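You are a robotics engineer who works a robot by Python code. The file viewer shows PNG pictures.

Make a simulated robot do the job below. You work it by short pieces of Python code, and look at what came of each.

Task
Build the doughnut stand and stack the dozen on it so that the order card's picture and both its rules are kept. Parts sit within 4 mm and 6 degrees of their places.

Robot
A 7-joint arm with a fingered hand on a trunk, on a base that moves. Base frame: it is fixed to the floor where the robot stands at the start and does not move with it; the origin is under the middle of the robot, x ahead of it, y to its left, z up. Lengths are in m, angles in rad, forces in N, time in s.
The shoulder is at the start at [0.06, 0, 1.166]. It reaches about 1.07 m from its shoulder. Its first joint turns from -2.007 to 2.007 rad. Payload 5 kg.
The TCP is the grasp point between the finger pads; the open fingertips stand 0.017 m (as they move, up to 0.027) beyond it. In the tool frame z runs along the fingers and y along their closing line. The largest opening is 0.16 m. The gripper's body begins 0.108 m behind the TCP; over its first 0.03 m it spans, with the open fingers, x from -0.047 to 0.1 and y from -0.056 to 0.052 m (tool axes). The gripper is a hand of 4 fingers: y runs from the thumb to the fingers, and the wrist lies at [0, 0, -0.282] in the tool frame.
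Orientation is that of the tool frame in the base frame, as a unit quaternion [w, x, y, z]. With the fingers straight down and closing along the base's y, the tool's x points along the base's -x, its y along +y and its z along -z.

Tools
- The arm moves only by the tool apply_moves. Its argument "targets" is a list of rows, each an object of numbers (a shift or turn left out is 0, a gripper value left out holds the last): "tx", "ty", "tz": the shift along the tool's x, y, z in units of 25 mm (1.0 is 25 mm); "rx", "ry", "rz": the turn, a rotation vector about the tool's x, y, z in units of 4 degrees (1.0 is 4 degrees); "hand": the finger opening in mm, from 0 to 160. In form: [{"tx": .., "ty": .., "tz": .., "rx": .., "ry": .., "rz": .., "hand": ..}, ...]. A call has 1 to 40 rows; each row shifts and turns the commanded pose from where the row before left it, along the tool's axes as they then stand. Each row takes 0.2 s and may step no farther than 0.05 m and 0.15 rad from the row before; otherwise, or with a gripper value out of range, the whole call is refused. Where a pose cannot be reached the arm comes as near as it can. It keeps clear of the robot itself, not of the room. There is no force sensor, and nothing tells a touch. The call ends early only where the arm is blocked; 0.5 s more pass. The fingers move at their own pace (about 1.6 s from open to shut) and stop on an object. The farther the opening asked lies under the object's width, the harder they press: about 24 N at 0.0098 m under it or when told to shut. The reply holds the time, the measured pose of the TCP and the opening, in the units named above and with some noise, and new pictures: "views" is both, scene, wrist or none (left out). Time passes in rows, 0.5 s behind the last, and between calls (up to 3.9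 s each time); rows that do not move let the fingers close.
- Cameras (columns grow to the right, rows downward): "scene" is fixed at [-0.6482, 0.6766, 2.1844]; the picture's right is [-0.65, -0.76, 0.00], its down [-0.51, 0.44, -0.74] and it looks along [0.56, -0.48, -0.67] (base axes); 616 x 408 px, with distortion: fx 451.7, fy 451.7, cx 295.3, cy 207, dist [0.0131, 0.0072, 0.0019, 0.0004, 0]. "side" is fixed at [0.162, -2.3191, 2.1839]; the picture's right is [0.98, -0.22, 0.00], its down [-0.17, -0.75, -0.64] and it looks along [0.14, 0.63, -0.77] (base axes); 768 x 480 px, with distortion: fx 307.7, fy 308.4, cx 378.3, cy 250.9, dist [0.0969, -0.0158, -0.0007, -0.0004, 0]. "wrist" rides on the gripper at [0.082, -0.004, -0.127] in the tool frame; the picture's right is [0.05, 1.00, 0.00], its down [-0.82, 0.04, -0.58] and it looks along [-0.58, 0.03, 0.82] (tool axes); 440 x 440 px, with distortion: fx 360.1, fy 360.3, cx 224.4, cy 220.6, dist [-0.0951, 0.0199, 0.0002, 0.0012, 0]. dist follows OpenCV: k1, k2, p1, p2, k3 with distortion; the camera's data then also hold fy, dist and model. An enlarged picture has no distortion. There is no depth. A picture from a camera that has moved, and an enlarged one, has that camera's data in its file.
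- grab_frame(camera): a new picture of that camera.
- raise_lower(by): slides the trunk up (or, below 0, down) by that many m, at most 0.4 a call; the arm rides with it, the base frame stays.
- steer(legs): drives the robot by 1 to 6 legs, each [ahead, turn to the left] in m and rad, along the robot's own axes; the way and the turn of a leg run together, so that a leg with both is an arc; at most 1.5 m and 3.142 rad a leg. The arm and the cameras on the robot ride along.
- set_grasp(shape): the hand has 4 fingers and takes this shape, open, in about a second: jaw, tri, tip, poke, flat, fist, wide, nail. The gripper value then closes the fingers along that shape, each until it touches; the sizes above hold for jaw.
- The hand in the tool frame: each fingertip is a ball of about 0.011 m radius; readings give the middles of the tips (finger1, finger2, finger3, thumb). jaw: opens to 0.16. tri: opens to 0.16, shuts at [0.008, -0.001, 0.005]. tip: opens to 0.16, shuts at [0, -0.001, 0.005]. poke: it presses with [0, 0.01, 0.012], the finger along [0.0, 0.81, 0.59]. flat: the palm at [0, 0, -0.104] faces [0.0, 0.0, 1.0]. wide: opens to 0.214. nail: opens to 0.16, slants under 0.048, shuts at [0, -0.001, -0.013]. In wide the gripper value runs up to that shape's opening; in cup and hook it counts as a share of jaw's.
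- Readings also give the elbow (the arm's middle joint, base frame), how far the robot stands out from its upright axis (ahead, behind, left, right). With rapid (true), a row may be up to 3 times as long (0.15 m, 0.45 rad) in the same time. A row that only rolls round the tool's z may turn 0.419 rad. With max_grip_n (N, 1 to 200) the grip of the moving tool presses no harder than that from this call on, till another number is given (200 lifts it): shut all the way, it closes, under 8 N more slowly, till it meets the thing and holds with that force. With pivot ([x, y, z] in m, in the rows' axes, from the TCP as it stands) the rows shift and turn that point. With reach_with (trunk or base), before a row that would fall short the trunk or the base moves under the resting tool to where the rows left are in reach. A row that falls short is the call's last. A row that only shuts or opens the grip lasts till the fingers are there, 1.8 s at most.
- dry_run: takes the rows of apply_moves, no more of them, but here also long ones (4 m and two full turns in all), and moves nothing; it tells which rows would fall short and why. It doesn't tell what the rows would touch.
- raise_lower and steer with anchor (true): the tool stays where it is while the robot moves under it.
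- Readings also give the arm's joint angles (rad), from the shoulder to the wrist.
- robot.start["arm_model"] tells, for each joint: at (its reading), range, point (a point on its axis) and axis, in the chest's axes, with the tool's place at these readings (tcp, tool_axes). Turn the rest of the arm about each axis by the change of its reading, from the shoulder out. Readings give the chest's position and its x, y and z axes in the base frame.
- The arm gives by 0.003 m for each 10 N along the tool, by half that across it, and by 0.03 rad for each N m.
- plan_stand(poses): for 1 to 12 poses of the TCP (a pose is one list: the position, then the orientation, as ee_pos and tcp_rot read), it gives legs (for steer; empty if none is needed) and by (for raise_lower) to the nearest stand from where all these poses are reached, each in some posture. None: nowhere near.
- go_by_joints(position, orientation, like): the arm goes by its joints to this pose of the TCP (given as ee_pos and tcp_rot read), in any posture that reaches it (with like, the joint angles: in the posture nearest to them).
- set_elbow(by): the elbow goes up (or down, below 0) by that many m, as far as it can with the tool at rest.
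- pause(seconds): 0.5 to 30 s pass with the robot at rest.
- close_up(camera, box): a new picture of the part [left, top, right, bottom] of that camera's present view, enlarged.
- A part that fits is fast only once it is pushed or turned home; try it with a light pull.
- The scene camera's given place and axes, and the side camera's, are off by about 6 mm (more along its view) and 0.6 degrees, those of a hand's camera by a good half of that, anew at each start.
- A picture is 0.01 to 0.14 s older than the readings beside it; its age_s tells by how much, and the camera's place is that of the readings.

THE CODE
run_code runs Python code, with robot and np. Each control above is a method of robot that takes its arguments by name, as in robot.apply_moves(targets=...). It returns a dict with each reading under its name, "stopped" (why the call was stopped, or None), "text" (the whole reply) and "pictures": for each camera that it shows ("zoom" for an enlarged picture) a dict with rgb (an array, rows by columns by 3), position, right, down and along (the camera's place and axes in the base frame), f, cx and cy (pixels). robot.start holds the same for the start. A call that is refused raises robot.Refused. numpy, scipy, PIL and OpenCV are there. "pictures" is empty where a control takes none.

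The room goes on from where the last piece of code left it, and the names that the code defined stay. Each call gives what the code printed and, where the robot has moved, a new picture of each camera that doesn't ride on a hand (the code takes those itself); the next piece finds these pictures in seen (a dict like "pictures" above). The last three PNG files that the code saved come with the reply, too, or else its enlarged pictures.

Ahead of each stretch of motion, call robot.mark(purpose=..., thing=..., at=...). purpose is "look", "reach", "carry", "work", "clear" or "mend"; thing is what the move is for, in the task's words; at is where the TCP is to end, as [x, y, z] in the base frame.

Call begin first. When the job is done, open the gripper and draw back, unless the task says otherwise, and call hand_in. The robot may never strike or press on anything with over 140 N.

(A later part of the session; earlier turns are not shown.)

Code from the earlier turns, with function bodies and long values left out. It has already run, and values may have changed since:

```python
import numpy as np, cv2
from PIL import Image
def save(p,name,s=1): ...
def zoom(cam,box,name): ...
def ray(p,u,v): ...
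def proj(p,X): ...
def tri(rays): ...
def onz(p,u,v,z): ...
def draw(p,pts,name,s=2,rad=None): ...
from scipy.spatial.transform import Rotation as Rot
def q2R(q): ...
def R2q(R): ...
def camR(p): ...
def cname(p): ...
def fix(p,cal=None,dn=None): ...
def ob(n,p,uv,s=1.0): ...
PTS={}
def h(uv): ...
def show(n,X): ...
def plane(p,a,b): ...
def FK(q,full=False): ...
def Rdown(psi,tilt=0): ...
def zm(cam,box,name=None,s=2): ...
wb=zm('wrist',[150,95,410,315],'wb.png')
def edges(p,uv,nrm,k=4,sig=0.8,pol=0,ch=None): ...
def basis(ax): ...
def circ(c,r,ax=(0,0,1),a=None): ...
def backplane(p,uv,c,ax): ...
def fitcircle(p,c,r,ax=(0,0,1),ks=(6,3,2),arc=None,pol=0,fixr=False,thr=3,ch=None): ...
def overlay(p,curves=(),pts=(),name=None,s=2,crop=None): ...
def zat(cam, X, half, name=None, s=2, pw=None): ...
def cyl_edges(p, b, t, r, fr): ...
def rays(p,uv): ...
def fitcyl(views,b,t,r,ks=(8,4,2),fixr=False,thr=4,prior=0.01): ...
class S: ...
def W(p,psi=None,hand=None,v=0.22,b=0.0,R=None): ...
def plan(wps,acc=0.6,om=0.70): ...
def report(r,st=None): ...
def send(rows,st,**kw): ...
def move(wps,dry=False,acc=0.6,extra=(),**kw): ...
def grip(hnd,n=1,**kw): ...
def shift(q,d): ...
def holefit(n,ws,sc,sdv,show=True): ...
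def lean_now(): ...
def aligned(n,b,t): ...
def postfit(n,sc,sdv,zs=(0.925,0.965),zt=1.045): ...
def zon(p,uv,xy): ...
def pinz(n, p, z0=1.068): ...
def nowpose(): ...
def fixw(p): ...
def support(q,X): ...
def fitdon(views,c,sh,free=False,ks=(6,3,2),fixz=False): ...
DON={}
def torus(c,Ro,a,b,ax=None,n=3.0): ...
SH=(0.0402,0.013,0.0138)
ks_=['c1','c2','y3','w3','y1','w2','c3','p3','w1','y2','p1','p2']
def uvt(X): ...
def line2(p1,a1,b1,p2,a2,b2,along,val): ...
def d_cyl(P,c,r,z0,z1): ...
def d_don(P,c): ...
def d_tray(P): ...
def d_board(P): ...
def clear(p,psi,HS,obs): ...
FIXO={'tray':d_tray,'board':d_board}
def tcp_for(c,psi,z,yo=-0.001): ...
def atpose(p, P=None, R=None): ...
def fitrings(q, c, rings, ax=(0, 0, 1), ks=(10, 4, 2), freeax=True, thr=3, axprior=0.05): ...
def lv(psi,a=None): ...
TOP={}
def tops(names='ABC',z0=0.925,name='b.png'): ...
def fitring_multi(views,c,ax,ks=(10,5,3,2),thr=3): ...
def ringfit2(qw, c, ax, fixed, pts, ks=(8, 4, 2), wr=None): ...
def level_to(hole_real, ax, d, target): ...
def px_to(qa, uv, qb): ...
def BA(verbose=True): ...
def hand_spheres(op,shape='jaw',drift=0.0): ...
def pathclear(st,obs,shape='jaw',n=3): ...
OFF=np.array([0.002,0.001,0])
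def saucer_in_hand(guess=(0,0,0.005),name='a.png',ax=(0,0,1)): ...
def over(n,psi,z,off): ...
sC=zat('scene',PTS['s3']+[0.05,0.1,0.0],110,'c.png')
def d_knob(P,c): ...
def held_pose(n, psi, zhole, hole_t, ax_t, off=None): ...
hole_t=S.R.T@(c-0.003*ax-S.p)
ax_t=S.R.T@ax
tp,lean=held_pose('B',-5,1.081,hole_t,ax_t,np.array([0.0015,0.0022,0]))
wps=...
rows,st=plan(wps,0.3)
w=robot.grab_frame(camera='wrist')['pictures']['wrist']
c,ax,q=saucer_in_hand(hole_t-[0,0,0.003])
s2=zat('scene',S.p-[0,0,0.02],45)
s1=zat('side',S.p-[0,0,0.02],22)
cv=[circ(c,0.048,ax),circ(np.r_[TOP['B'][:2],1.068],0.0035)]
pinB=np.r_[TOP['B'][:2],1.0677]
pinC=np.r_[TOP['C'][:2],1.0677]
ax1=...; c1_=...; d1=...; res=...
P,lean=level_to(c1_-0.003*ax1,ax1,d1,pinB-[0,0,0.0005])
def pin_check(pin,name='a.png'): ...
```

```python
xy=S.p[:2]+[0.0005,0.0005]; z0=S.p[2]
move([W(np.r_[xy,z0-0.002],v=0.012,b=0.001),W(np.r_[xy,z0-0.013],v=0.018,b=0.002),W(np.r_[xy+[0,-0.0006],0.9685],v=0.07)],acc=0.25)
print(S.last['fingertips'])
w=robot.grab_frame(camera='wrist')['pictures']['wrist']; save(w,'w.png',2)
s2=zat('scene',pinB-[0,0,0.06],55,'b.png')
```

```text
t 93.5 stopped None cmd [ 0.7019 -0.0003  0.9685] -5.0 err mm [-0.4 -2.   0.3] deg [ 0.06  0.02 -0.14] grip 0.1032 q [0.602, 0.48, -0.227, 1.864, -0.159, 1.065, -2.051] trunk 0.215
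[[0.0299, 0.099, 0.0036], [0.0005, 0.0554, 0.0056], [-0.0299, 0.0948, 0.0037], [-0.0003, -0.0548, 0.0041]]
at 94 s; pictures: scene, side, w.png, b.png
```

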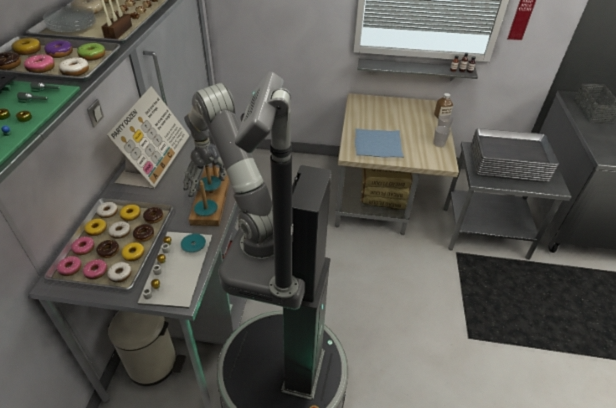

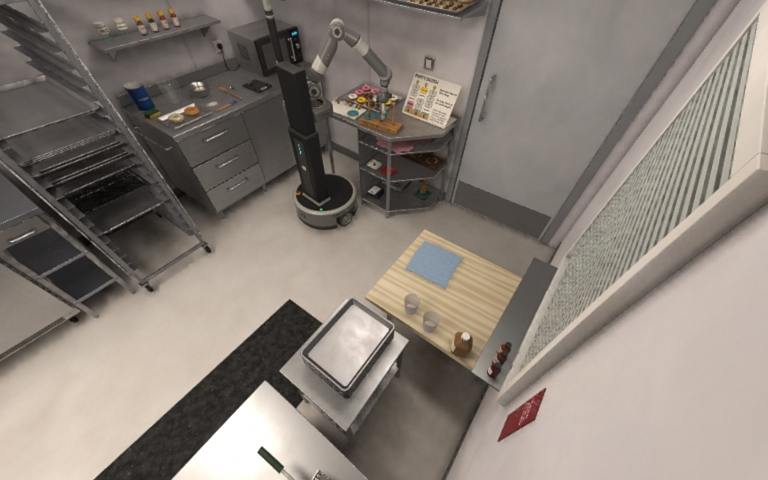

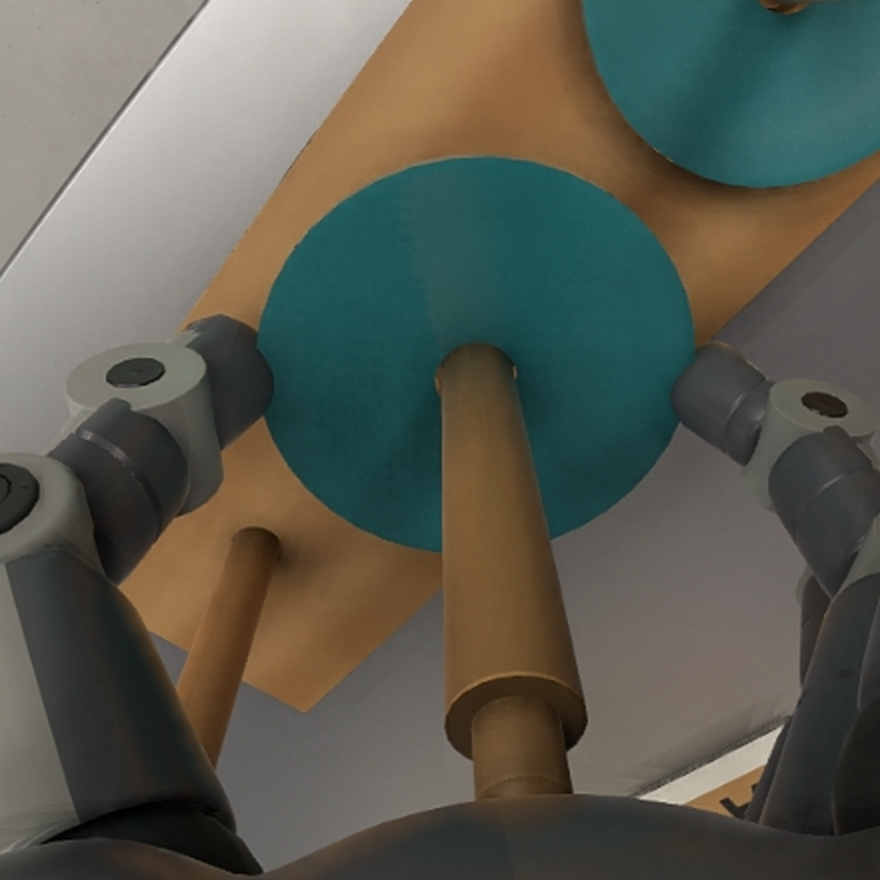

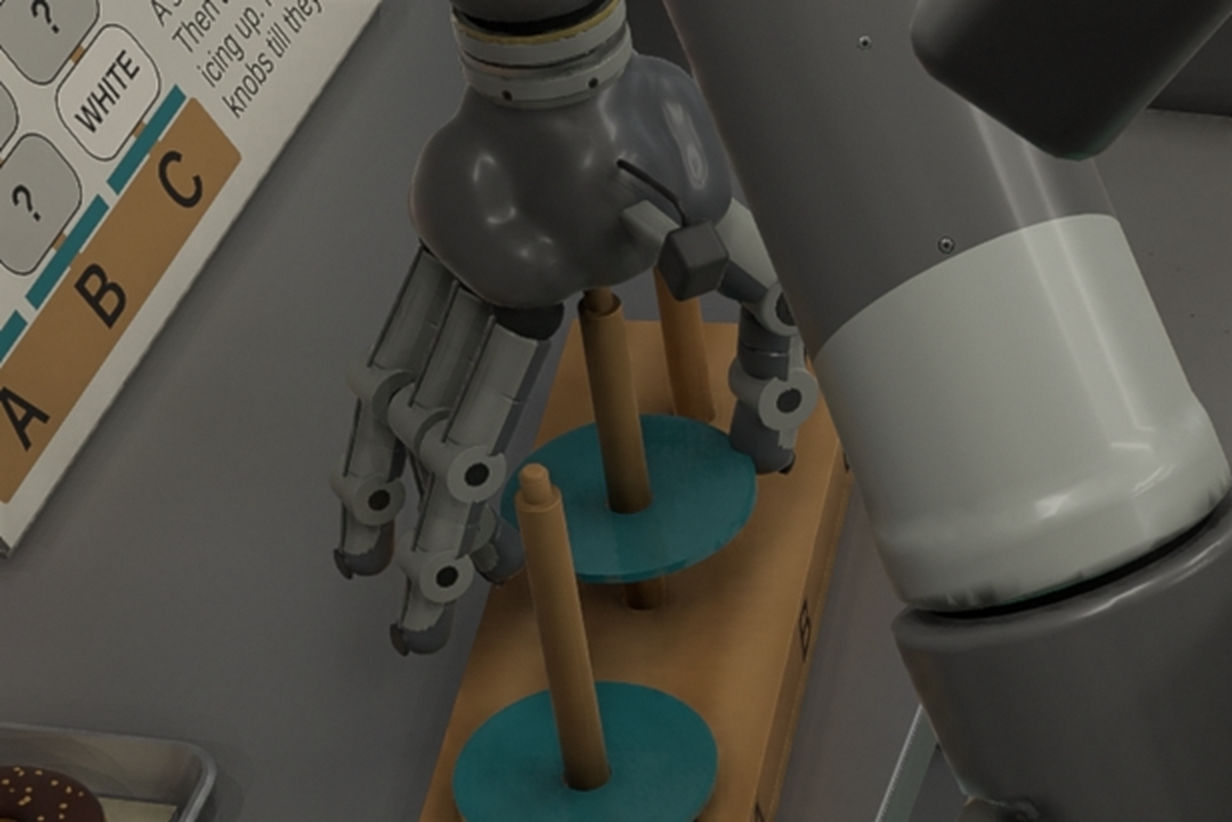

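```python
robot.mark(purpose='clear',thing='saucer on post B',at=[xy[0],xy[1],1.10])
grip(110)
def saucer_world(c0,ax=(0,0,1)):
    a=zat('scene',c0,45); b=zat('side',c0,22)
    c,ax,E,res=fitring_multi([(fix(a),[(0.048,0,None)]),(fix(b),[(0.048,0,None)])],c0,ax,ks=(8,4,2)); print('saucer at',c,np.degrees(ax[:2]),round(res,2)); return c
cB=saucer_world(PTS['B']+[0,0,0.011]); print(cB-PTS['B'])
c3_=saucer_world(np.r_[PTS['s3'][:2],0.901])
FIXO['sauB']=lambda P:d_cyl(P,PTS['B'],0.049,0.917,0.928)
assert abs(cB[2]-0.928)<0.003
PSI=35; gs=tcp_for(c3_,PSI,0.935,yo=0)
wps=[W(np.r_[xy,1.112],R=[0,0,0],b=0.03),W([0.56,0.13,1.11],psi=22,b=0.04),W(np.r_[gs[:2],1.0],psi=PSI,b=0.03),W(gs,v=0.08)]
rows,st=plan(wps,0.5); print(pathclear(st[2:],FIXO,'tip'))
robot.mark(purpose='reach',thing='saucer for post C',at=[gs[0],gs[1],0.906])
move(wps,acc=0.5); print(S.last['fingertips'])
w=robot.grab_frame(camera='wrist')['pictures']['wrist']; save(w,'w.png',2)
c,ax,q=saucer_in_hand(S.R.T@(c3_+OFF-S.p))
```

```text
t 94.6 stopped None cmd [ 0.7019 -0.0003  0.9685] -5.0 err mm [-0.5 -2.   0.6] deg [ 0.06 -0.1  -0.14] grip 0.1174 q [0.602, 0.48, -0.229, 1.866, -0.159, 1.063, -2.051] trunk 0.215
tips [[0.0301, 0.1118, -0.0042], [-0.0004, 0.0652, 0.0071], [-0.03, 0.1114, -0.0038], [0.0008, -0.0631, 0.0031]]
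saucer at [0.701  0.0005 0.9279] [0.1222 0.1004] 0.19
[0.0005 0.0006 0.0108]
saucer at [0.5072 0.2053 0.9018] [-0.1045  0.1609] 0.35
(0.0224103144805883, 'postA')
t 98.5 stopped None cmd [0.5092 0.2063 0.935 ] 35.0 err mm [-2.1 -0.6 -0.9] deg [0.04 0.25 0.06] grip 0.1103 q [0.253, 0.145, 0.033, 2.499, -0.154, 0.579, -1.937] trunk 0.215
[[0.0297, 0.1254, -0.0154], [0.0009, 0.0658, 0.0074], [-0.029, 0.1249, -0.0158], [0.0, -0.0662, 0.0054]]
saucer [0.5082 0.2055 0.9013] tilt deg [-0.1943  0.1414] 0.13 tool [ 0.0012 -0.0001  0.0337]
at 98 s; pictures: scene, side, w.png, a.png
```

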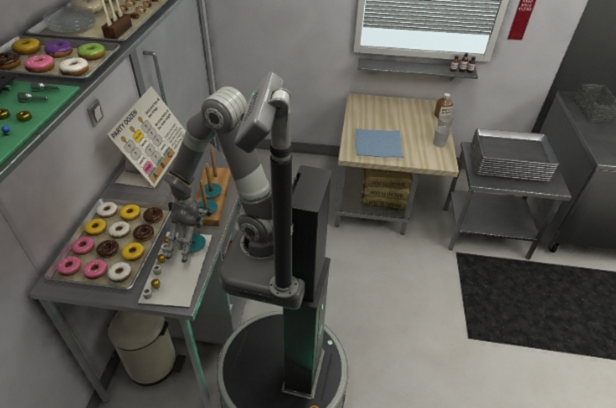

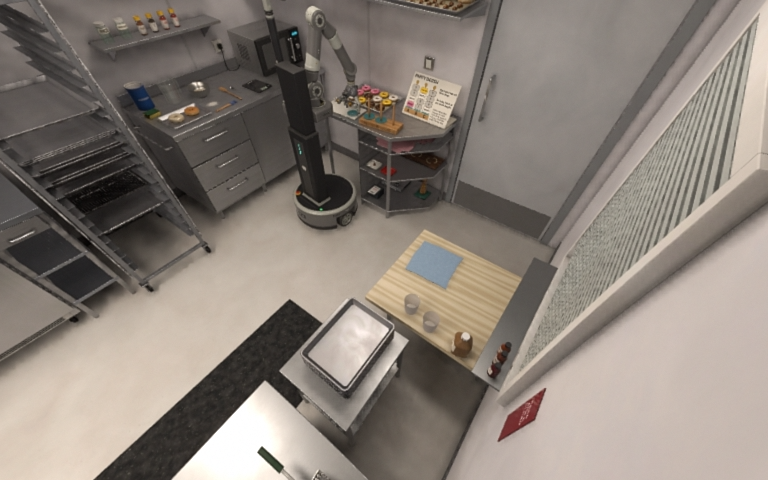

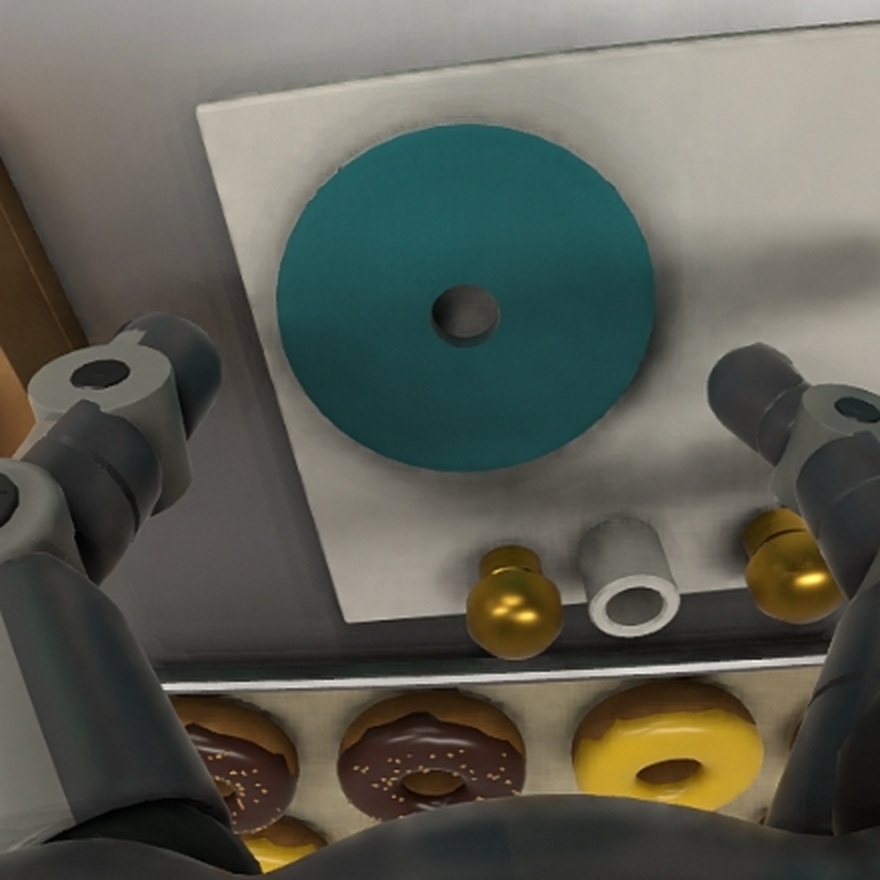

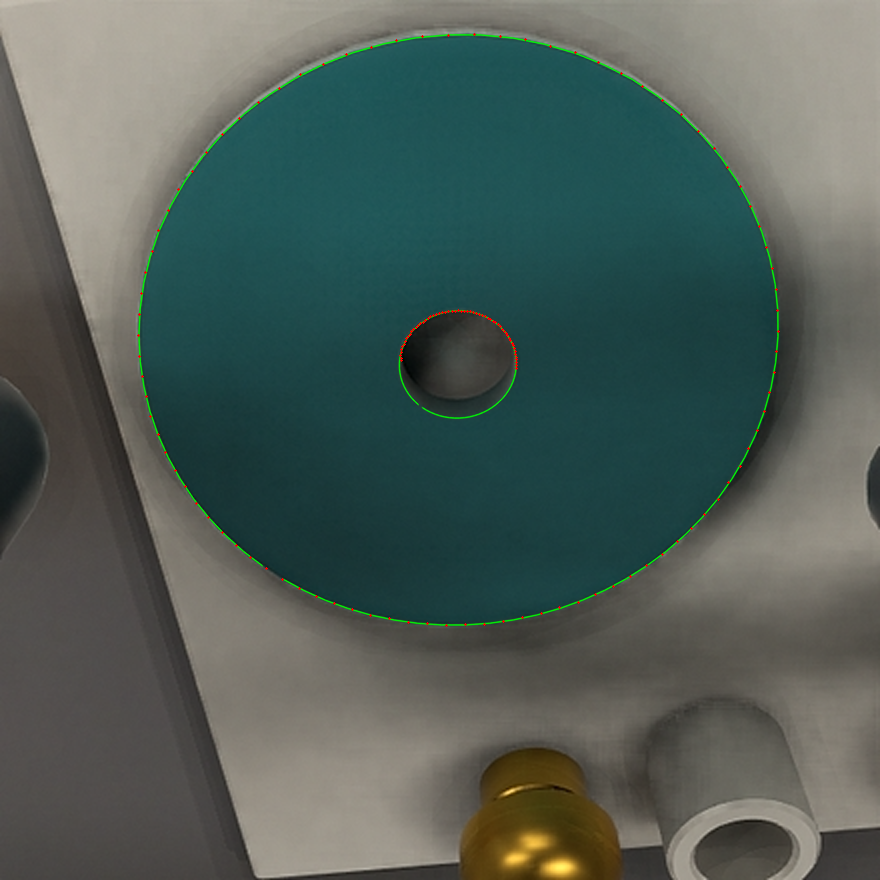

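```python
move([W(S.p+S.R@np.array([0.0015,-0.0006,0.0292]),hand=103,v=0.05)],acc=0.3)
grip(0,max_grip_n=14)
c,ax,q=saucer_in_hand((0,0,0.006),name='b.png')
robot.mark(purpose='carry',thing='saucer for post C',at=[TOP['C'][0],TOP['C'][1],0.97])
move([W(S.p+[0,0,0.004],v=0.01,b=0.001),W(S.p+[0,0,0.03],v=0.05)],acc=0.25); print(S.last['fingertips'])
c,ax,q=saucer_in_hand(S.R.T@(c-S.p+[0,0,0.03]),ax=ax)
w=robot.grab_frame(camera='wrist')['pictures']['wrist']; save(w,'w.png',2)
```

```text
t 99.7 stopped None cmd [0.5083 0.205  0.9058] 35.0 err mm [-1.2 -2.3  1.6] deg [0.37 0.36 0.06] grip 0.1016 q [0.269, 0.223, 0.035, 2.51, -0.12, 0.476, -1.929] trunk 0.215
t 102.0 stopped None cmd [0.5083 0.205  0.9058] 35.0 err mm [-1.9 -1.2  1.4] deg [0.37 0.36 0.06] grip 0.0866 q [0.267, 0.222, 0.035, 2.51, -0.12, 0.476, -1.925] trunk 0.215
tips [[0.0298, 0.1131, -0.006], [-0.0001, 0.053, 0.0058], [-0.0301, 0.1094, -0.0029], [0.0001, -0.0571, 0.0039]]
saucer [0.5088 0.2038 0.8991] tilt deg [-0.2586  0.517 ] 0.16 tool [ 0.0002 -0.0013  0.0067]
t 103.4 stopped None cmd [0.5083 0.205  0.9358] 35.0 err mm [-2.2 -0.9 -0.2] deg [0.   0.   0.17] grip 0.0998 q [0.264, 0.138, 0.035, 2.506, -0.152, 0.578, -1.946] trunk 0.215
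[[0.0307, 0.0945, 0.0041], [-0.0001, 0.053, 0.0058], [-0.0299, 0.0935, 0.0042], [0.0001, -0.0571, 0.0039]]
saucer [0.5087 0.2039 0.9297] tilt deg [-0.8318  1.9685] 0.16 tool [ 0.0003 -0.0012  0.0061]
at 103 s; pictures: scene, side, b.png, a.png, w.png
```

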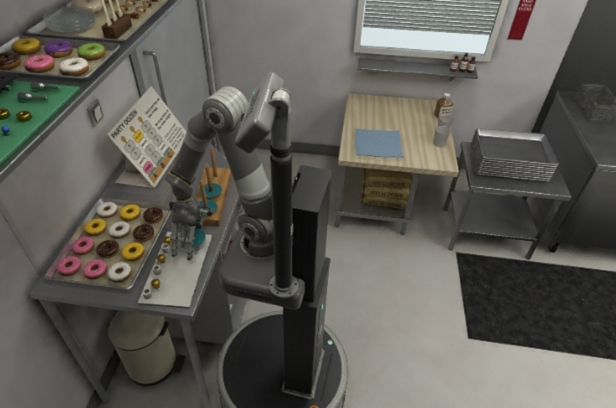

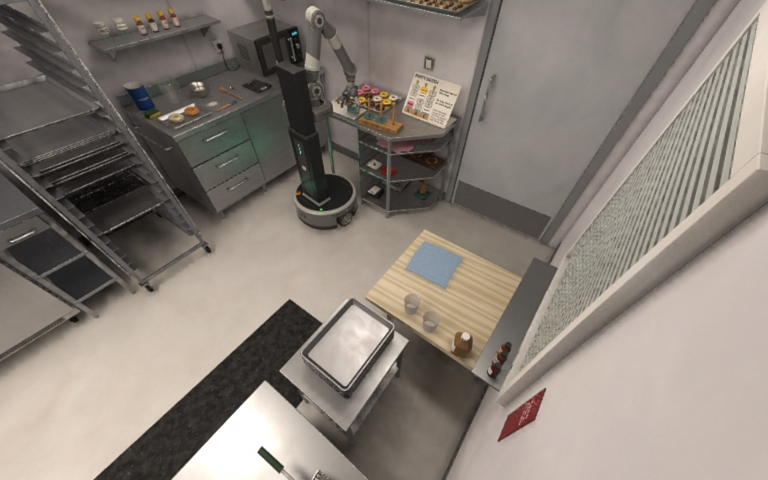

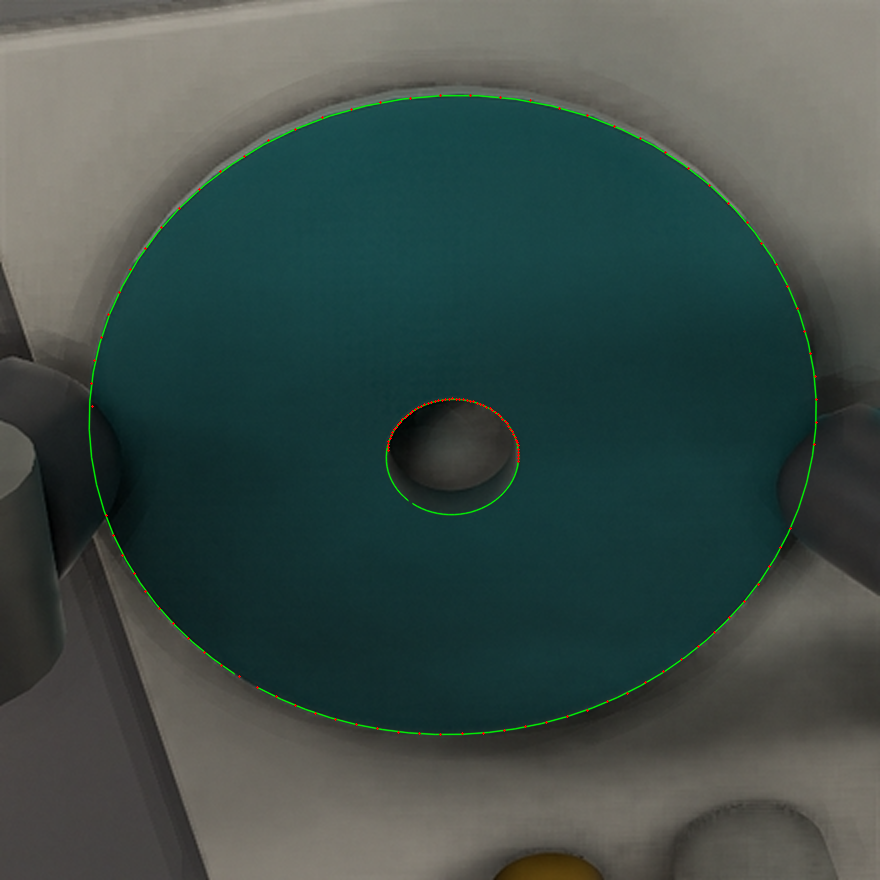

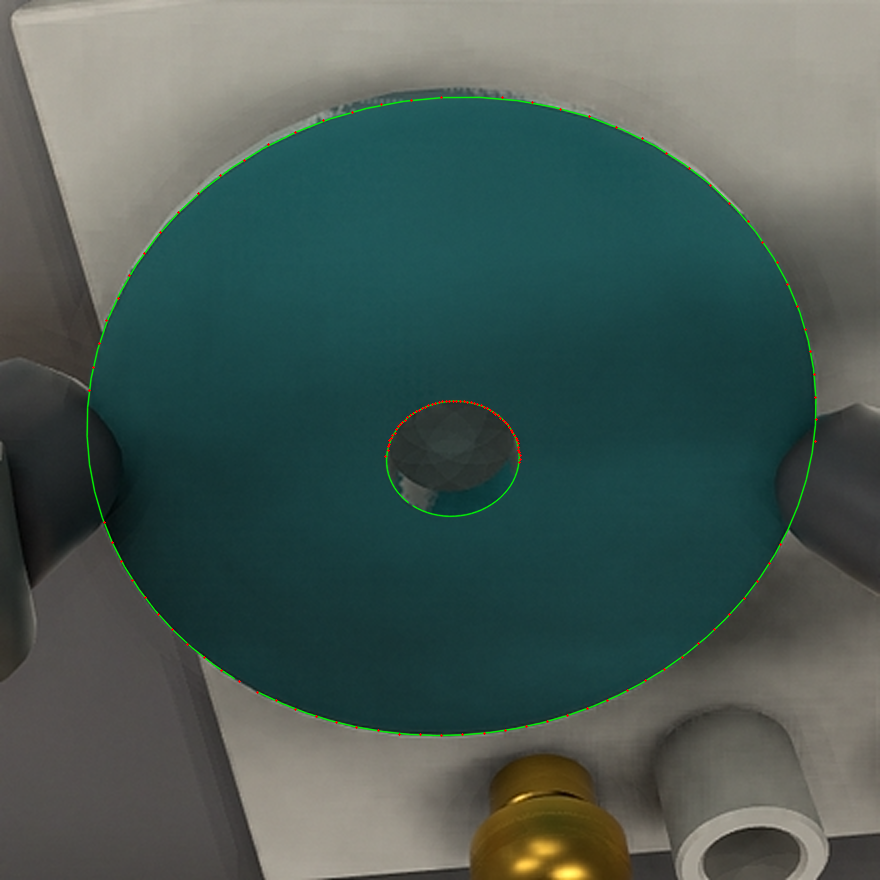

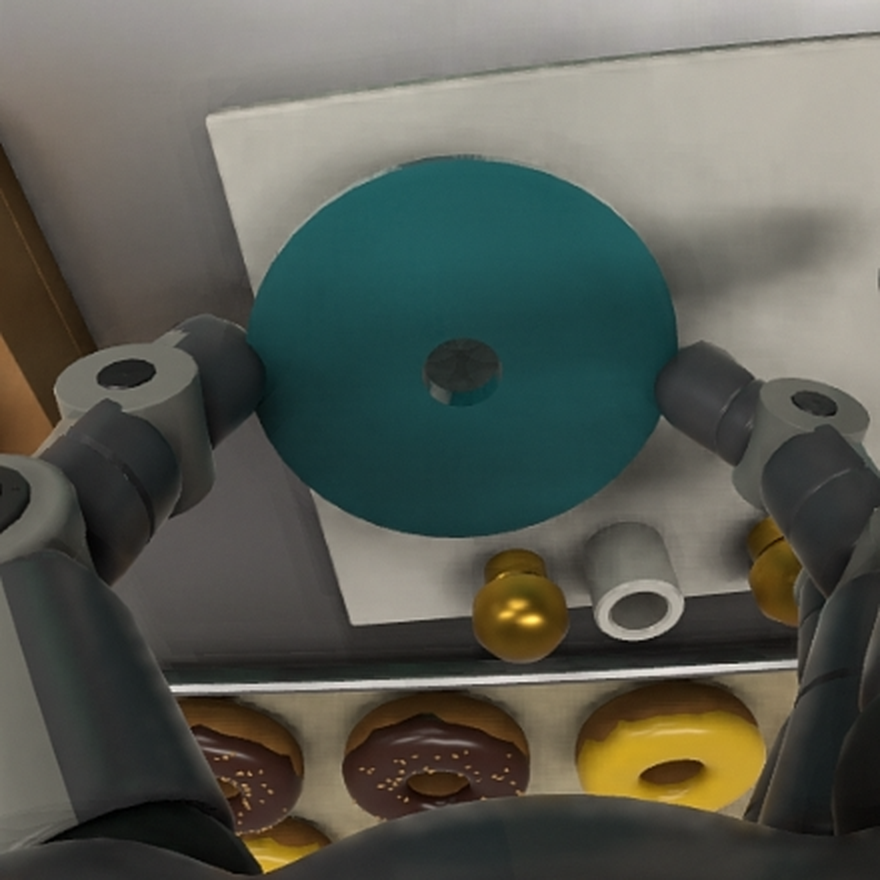

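```python
hole_t=S.R.T@(c-0.003*ax-S.p); ax_t=S.R.T@ax
tp,lean=held_pose('C',-5,1.081,hole_t,ax_t,np.array([0.0005,0.002,0])); print(tp,lean)
wps=[W([0.53,0.215,1.07],psi=30,v=0.16,b=0.05),W([0.60,0.17,1.114],psi=22,v=0.16,b=0.04),W([0.735,0.03,1.114],psi=5,v=0.16,b=0.05),W(np.r_[tp[:2],1.114],psi=-5,R=lean,v=0.16,b=0.018),W(tp,v=0.05)]
rows,st=plan(wps,0.3); print(pathclear(st,FIXO,'tip'))
move(wps,acc=0.3); print(S.last['fingertips'])
w=robot.grab_frame(camera='wrist')['pictures']['wrist']; save(w,'w.png',2)
c,ax,q=saucer_in_hand(hole_t-[0,0,0.003])
s2=zat('scene',S.p-[0,0,0.02],45); s1=zat('side',S.p-[0,0,0.02],22)
cf,axf,E,res=fitring_multi([(fix(s2),[(0.048,0,None)]),(fix(s1),[(0.048,0,None)])],c-[0.0005,0.002,0],ax,ks=(5,3,2)); print((cf-0.003*axf-pinC)*1e3,np.degrees(axf[:2]),res)
cv=[circ(cf,0.048,axf),circ(pinC,0.0035)]
Image.fromarray(np.hstack([overlay(fix(s2),cv,s=2,crop=(c,330)),overlay(fix(s1),cv,s=1.3,crop=(c,330))])).save('b.png')
```

```text
[ 0.7823 -0.0724  1.0901] [ 0.0357 -0.011   0.    ]
(0.00766718188032888, 'postC')
t 107.9 stopped None cmd [ 0.7823 -0.0724  1.0901] -5.0 err mm [ 0.1 -2.2  0.3] deg [-0.12  0.09 -0.16] grip 0.0997 q [0.705, 0.49, -0.271, 1.501, -0.22, 1.389, -2.278] trunk 0.215
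[[0.0304, 0.0953, 0.0053], [0.0002, 0.0517, 0.0064], [-0.0299, 0.0935, 0.0042], [0.0001, -0.0571, 0.0039]]
saucer [ 0.7821 -0.0734  1.0838] tilt deg [0.2326 0.4782] 0.14 tool [ 0.0001 -0.0013  0.0063]
[ 1.2739  0.778  12.3704] [-2.1617  1.345 ] 0.3138887204732361
at 108 s; pictures: scene, side, w.png, a.png, b.png
```

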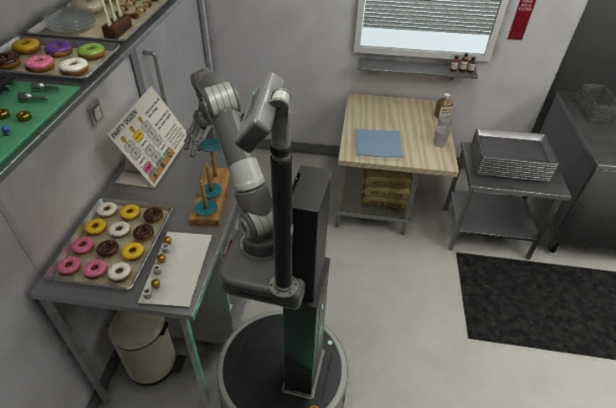

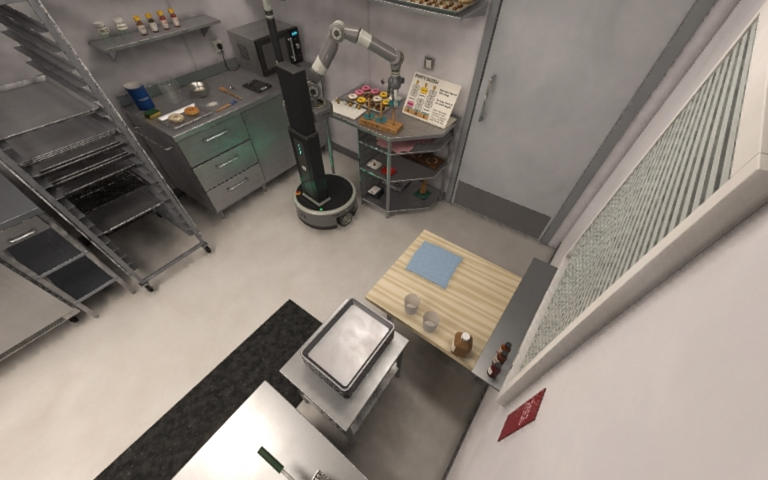

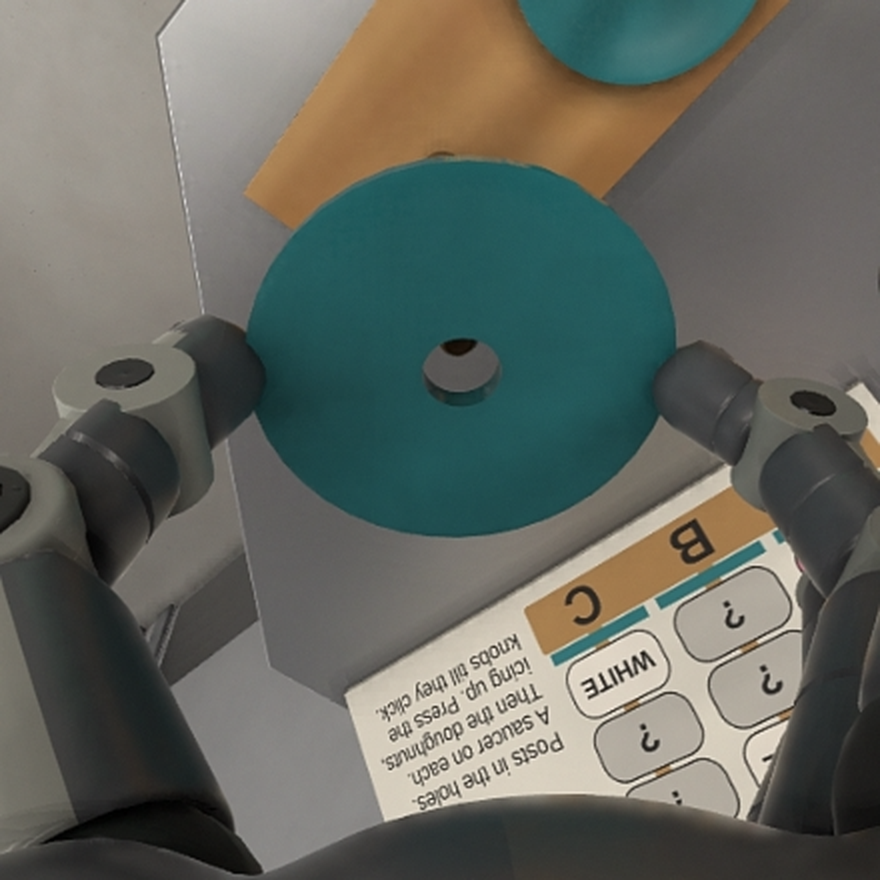

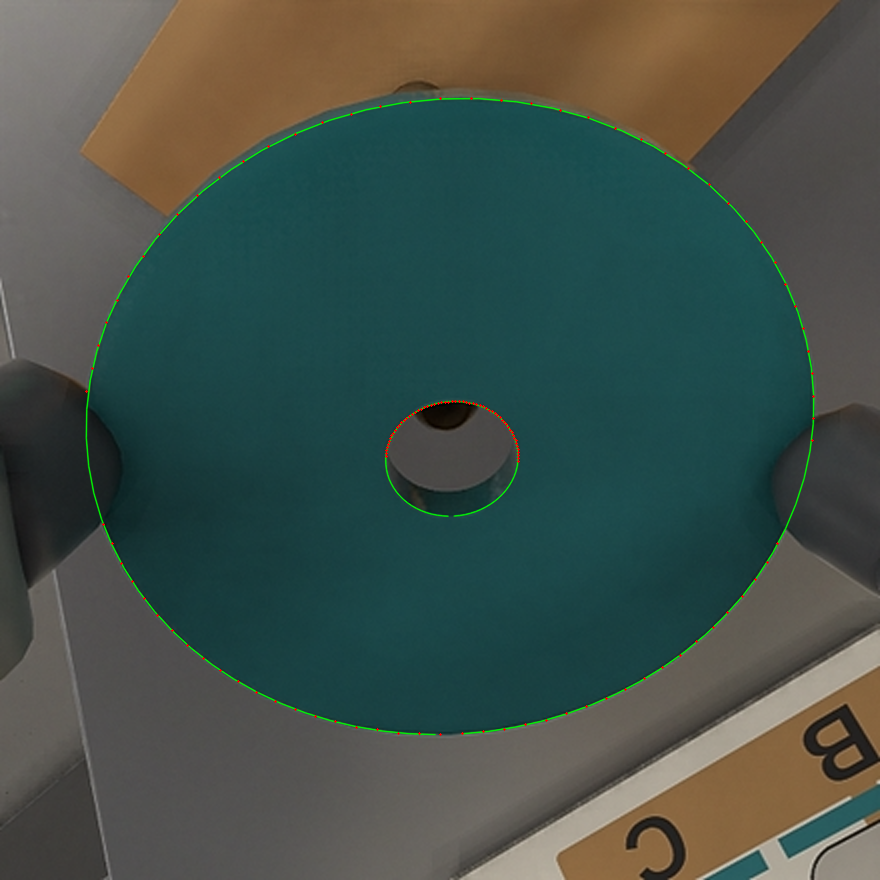

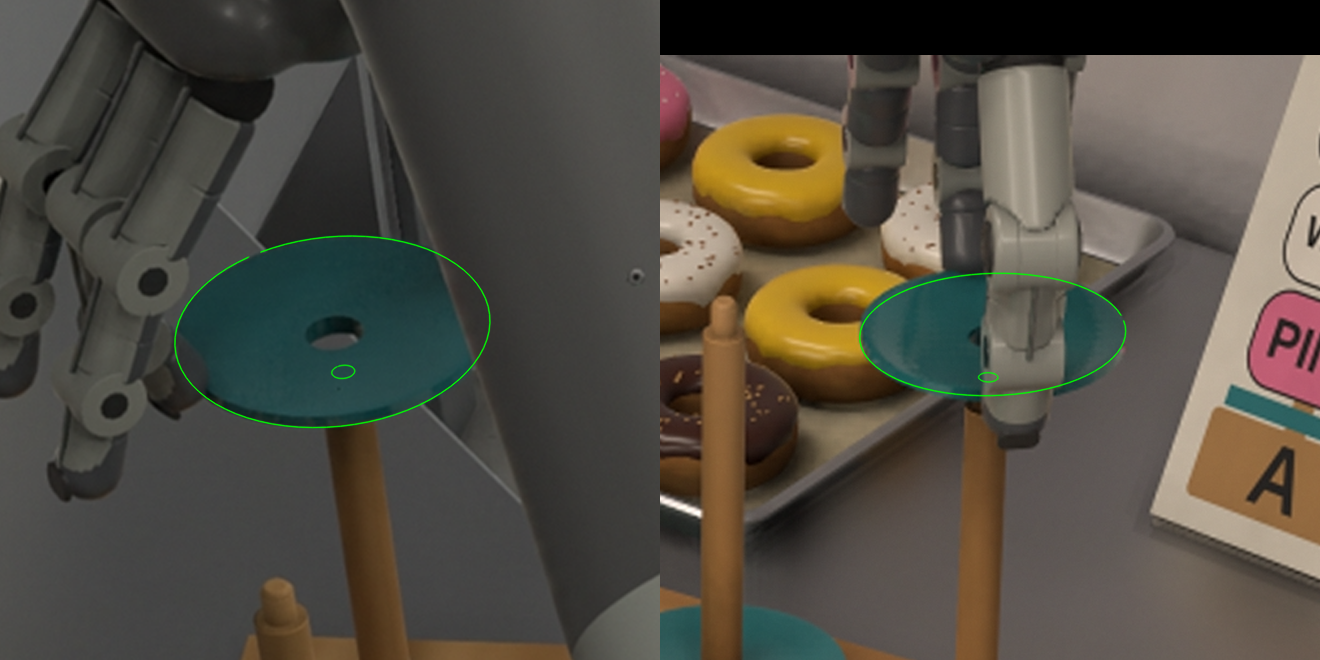

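```python
hole=c-0.003*ax; pp=onz(q,*h((446,409)),hole[2]-0.0133); print((pp-hole)*1e3)
d=(pp-hole)[:2]*0.5+0.5*np.array([-0.0010,-0.0006])
move([W(np.r_[S.p[:2]+d,S.p[2]-0.0138],v=0.03)],acc=0.25)
hole,qz,zp=pin_check(pinC)
```

```text
[ -0.74    -0.0912 -13.3   ]
t 108.8 stopped None cmd [ 0.7815 -0.0728  1.0763] -5.0 err mm [-1.9 -1.6 -0.6] deg [-0.12 -0.02 -0.39] grip 0.0997 q [0.709, 0.497, -0.267, 1.524, -0.202, 1.351, -2.269] trunk 0.215
saucer [ 0.7813 -0.0738  1.07  ] tilt deg [0.2516 0.4769] 0.16 tool [ 0.0001 -0.0013  0.0063]
fixed cams: hole-pin [0.1148 0.158  0.3894] [0.1127 0.5231] 0.2759896507256773
at 109 s; pictures: scene, side, a.png, b.png
```

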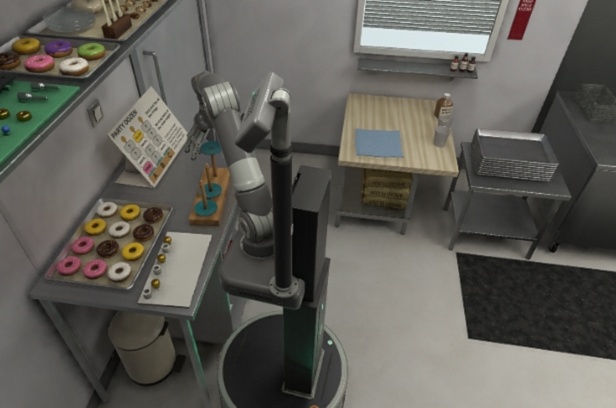

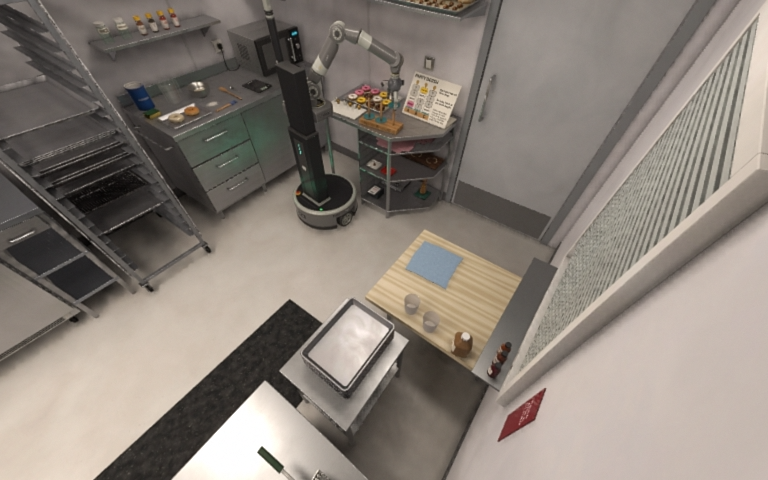

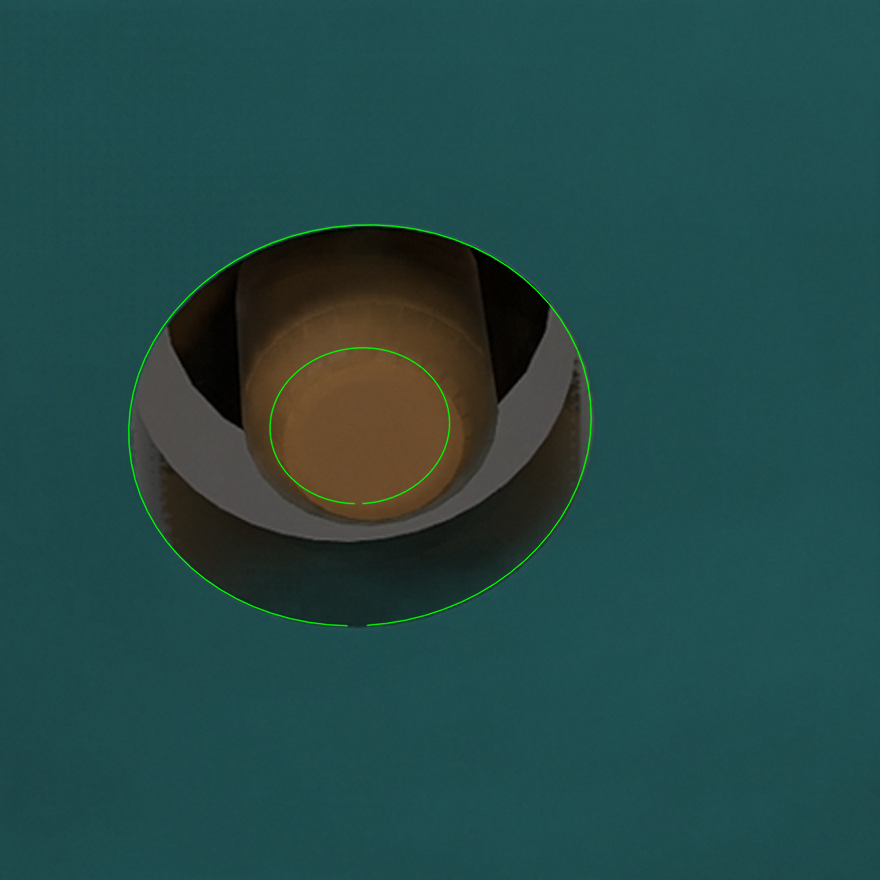

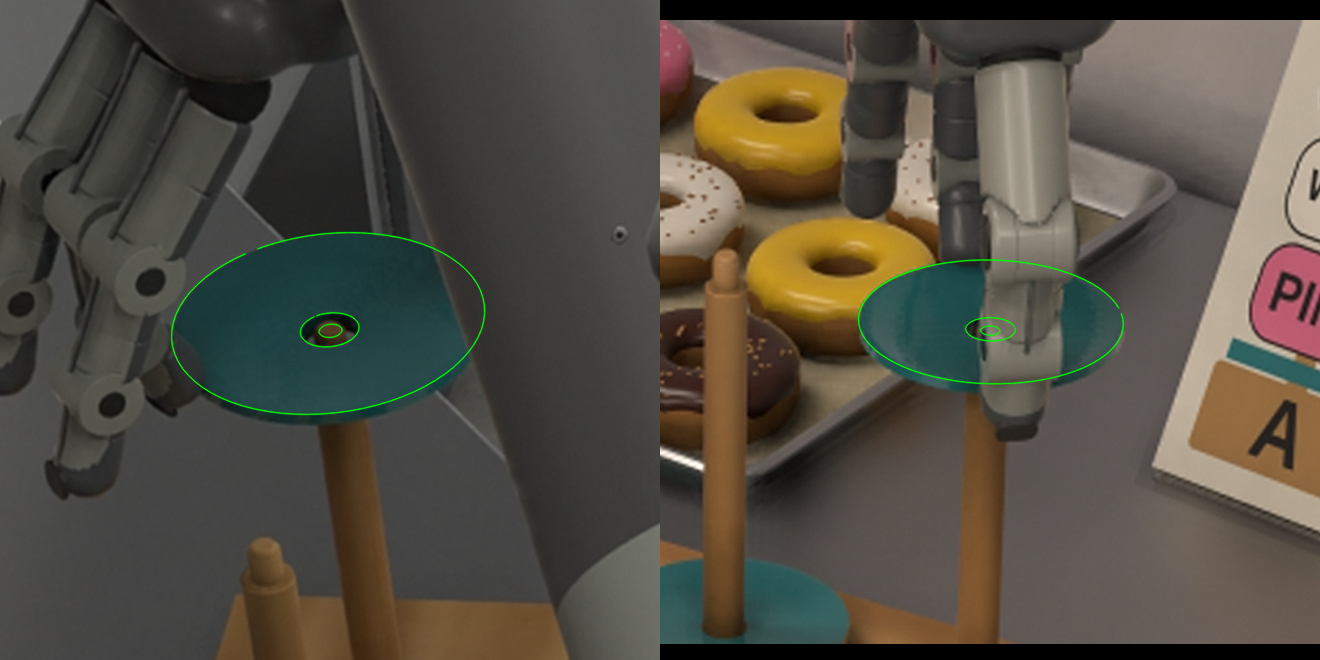

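```python
xy=S.p[:2]+[0.0004,0.0004]; z0=S.p[2]
move([W(np.r_[xy,z0-0.002],v=0.012,b=0.001),W(np.r_[xy,z0-0.013],v=0.018,b=0.002),W(np.r_[xy+[0,-0.0004],0.9685],v=0.07)],acc=0.25)
c,ax,q=saucer_in_hand(hole_t-[0,0,0.003])
assert abs((S.R.T@(c-S.p))[2]-0.006)<0.004
robot.mark(purpose='clear',thing='saucer on post C',at=[xy[0],xy[1],1.10])
grip(108)
cC=saucer_world(PTS['C']+[0,0,0.011]); print(cC-PTS['C'])
FIXO['sauC']=lambda P:d_cyl(P,PTS['C'],0.049,0.917,0.928)
def don_views():
    m=(DON['w2']+DON['c3'])/2
    return [fix(zat('scene',m+[-0.02,0.01,0],72)),fix(zat('side',m,32))]
V=don_views()
for k in ks_:
    c,sh,E,res=fitdon(V,DON[k],SH,fixz=True,ks=(4,2)); print(k,np.round((c-DON[k])*1e3,1),round(res,2))
overlay(V[0],[],[support(V[0],torus(DON[k],*SH)) for k in DON],'b.png')
# the wall behind the table
print('table back edge',uvt(onz(fix(sC),*h((330,0)),0.883)),uvt(onz(fix(sC),*h((200,135)),0.883)),uvt(onz(fixw(wb),*h((30,781)),0.883)))
```

```text
t 111.7 stopped None cmd [ 0.7819 -0.0728  0.9685] -5.0 err mm [-1.  -2.1  0.9] deg [-0.    0.09 -0.39] grip 0.0994 q [0.733, 0.62, -0.23, 1.621, -0.082, 1.086, -2.211] trunk 0.215
saucer [ 0.7817 -0.0738  0.9621] tilt deg [0.2059 0.6054] 0.16 tool [ 0.0001 -0.0012  0.0064]
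t 113.0 stopped None cmd [ 0.7819 -0.0728  0.9685] -5.0 err mm [-0.9 -2.2  0.9] deg [-0.12 -0.02 -0.27] grip 0.1103 q [0.733, 0.62, -0.23, 1.621, -0.082, 1.084, -2.211] trunk 0.215
tips [[0.03, 0.1225, -0.0125], [0.0001, 0.0638, 0.0056], [-0.0302, 0.1212, -0.0118], [-0.0008, -0.0659, 0.0045]]
saucer at [ 0.7815 -0.0746  0.9279] [0.019  0.0996] 0.16
[ 0.     -0.0001  0.0108]
c1 [0.5 0.3 0. ] 0.39
c2 [0.3 0.2 0. ] 0.32
y3 [0.1 0.2 0. ] 0.42
w3 [3.6 1.9 0. ] 0.27
y1 [0.5 0.1 0. ] 0.37
w2 [0.1 0.  0. ] 0.27
c3 [0.2 0.2 0. ] 0.36
p3 [-0.2  0.   0. ] 0.4
w1 [ 0.6 -0.   0. ] 0.29
y2 [ 0.  -0.1  0. ] 0.3
p1 [ 0.1 -0.3  0. ] 0.4
p2 [-0.1 -0.3  0. ] 0.49
table back edge [-0.2354  0.2937  0.883 ] [-0.0638  0.3175  0.883 ] [-0.1174  0.2882  0.883 ]
at 113 s; pictures: scene, side, a.png, b.png
```

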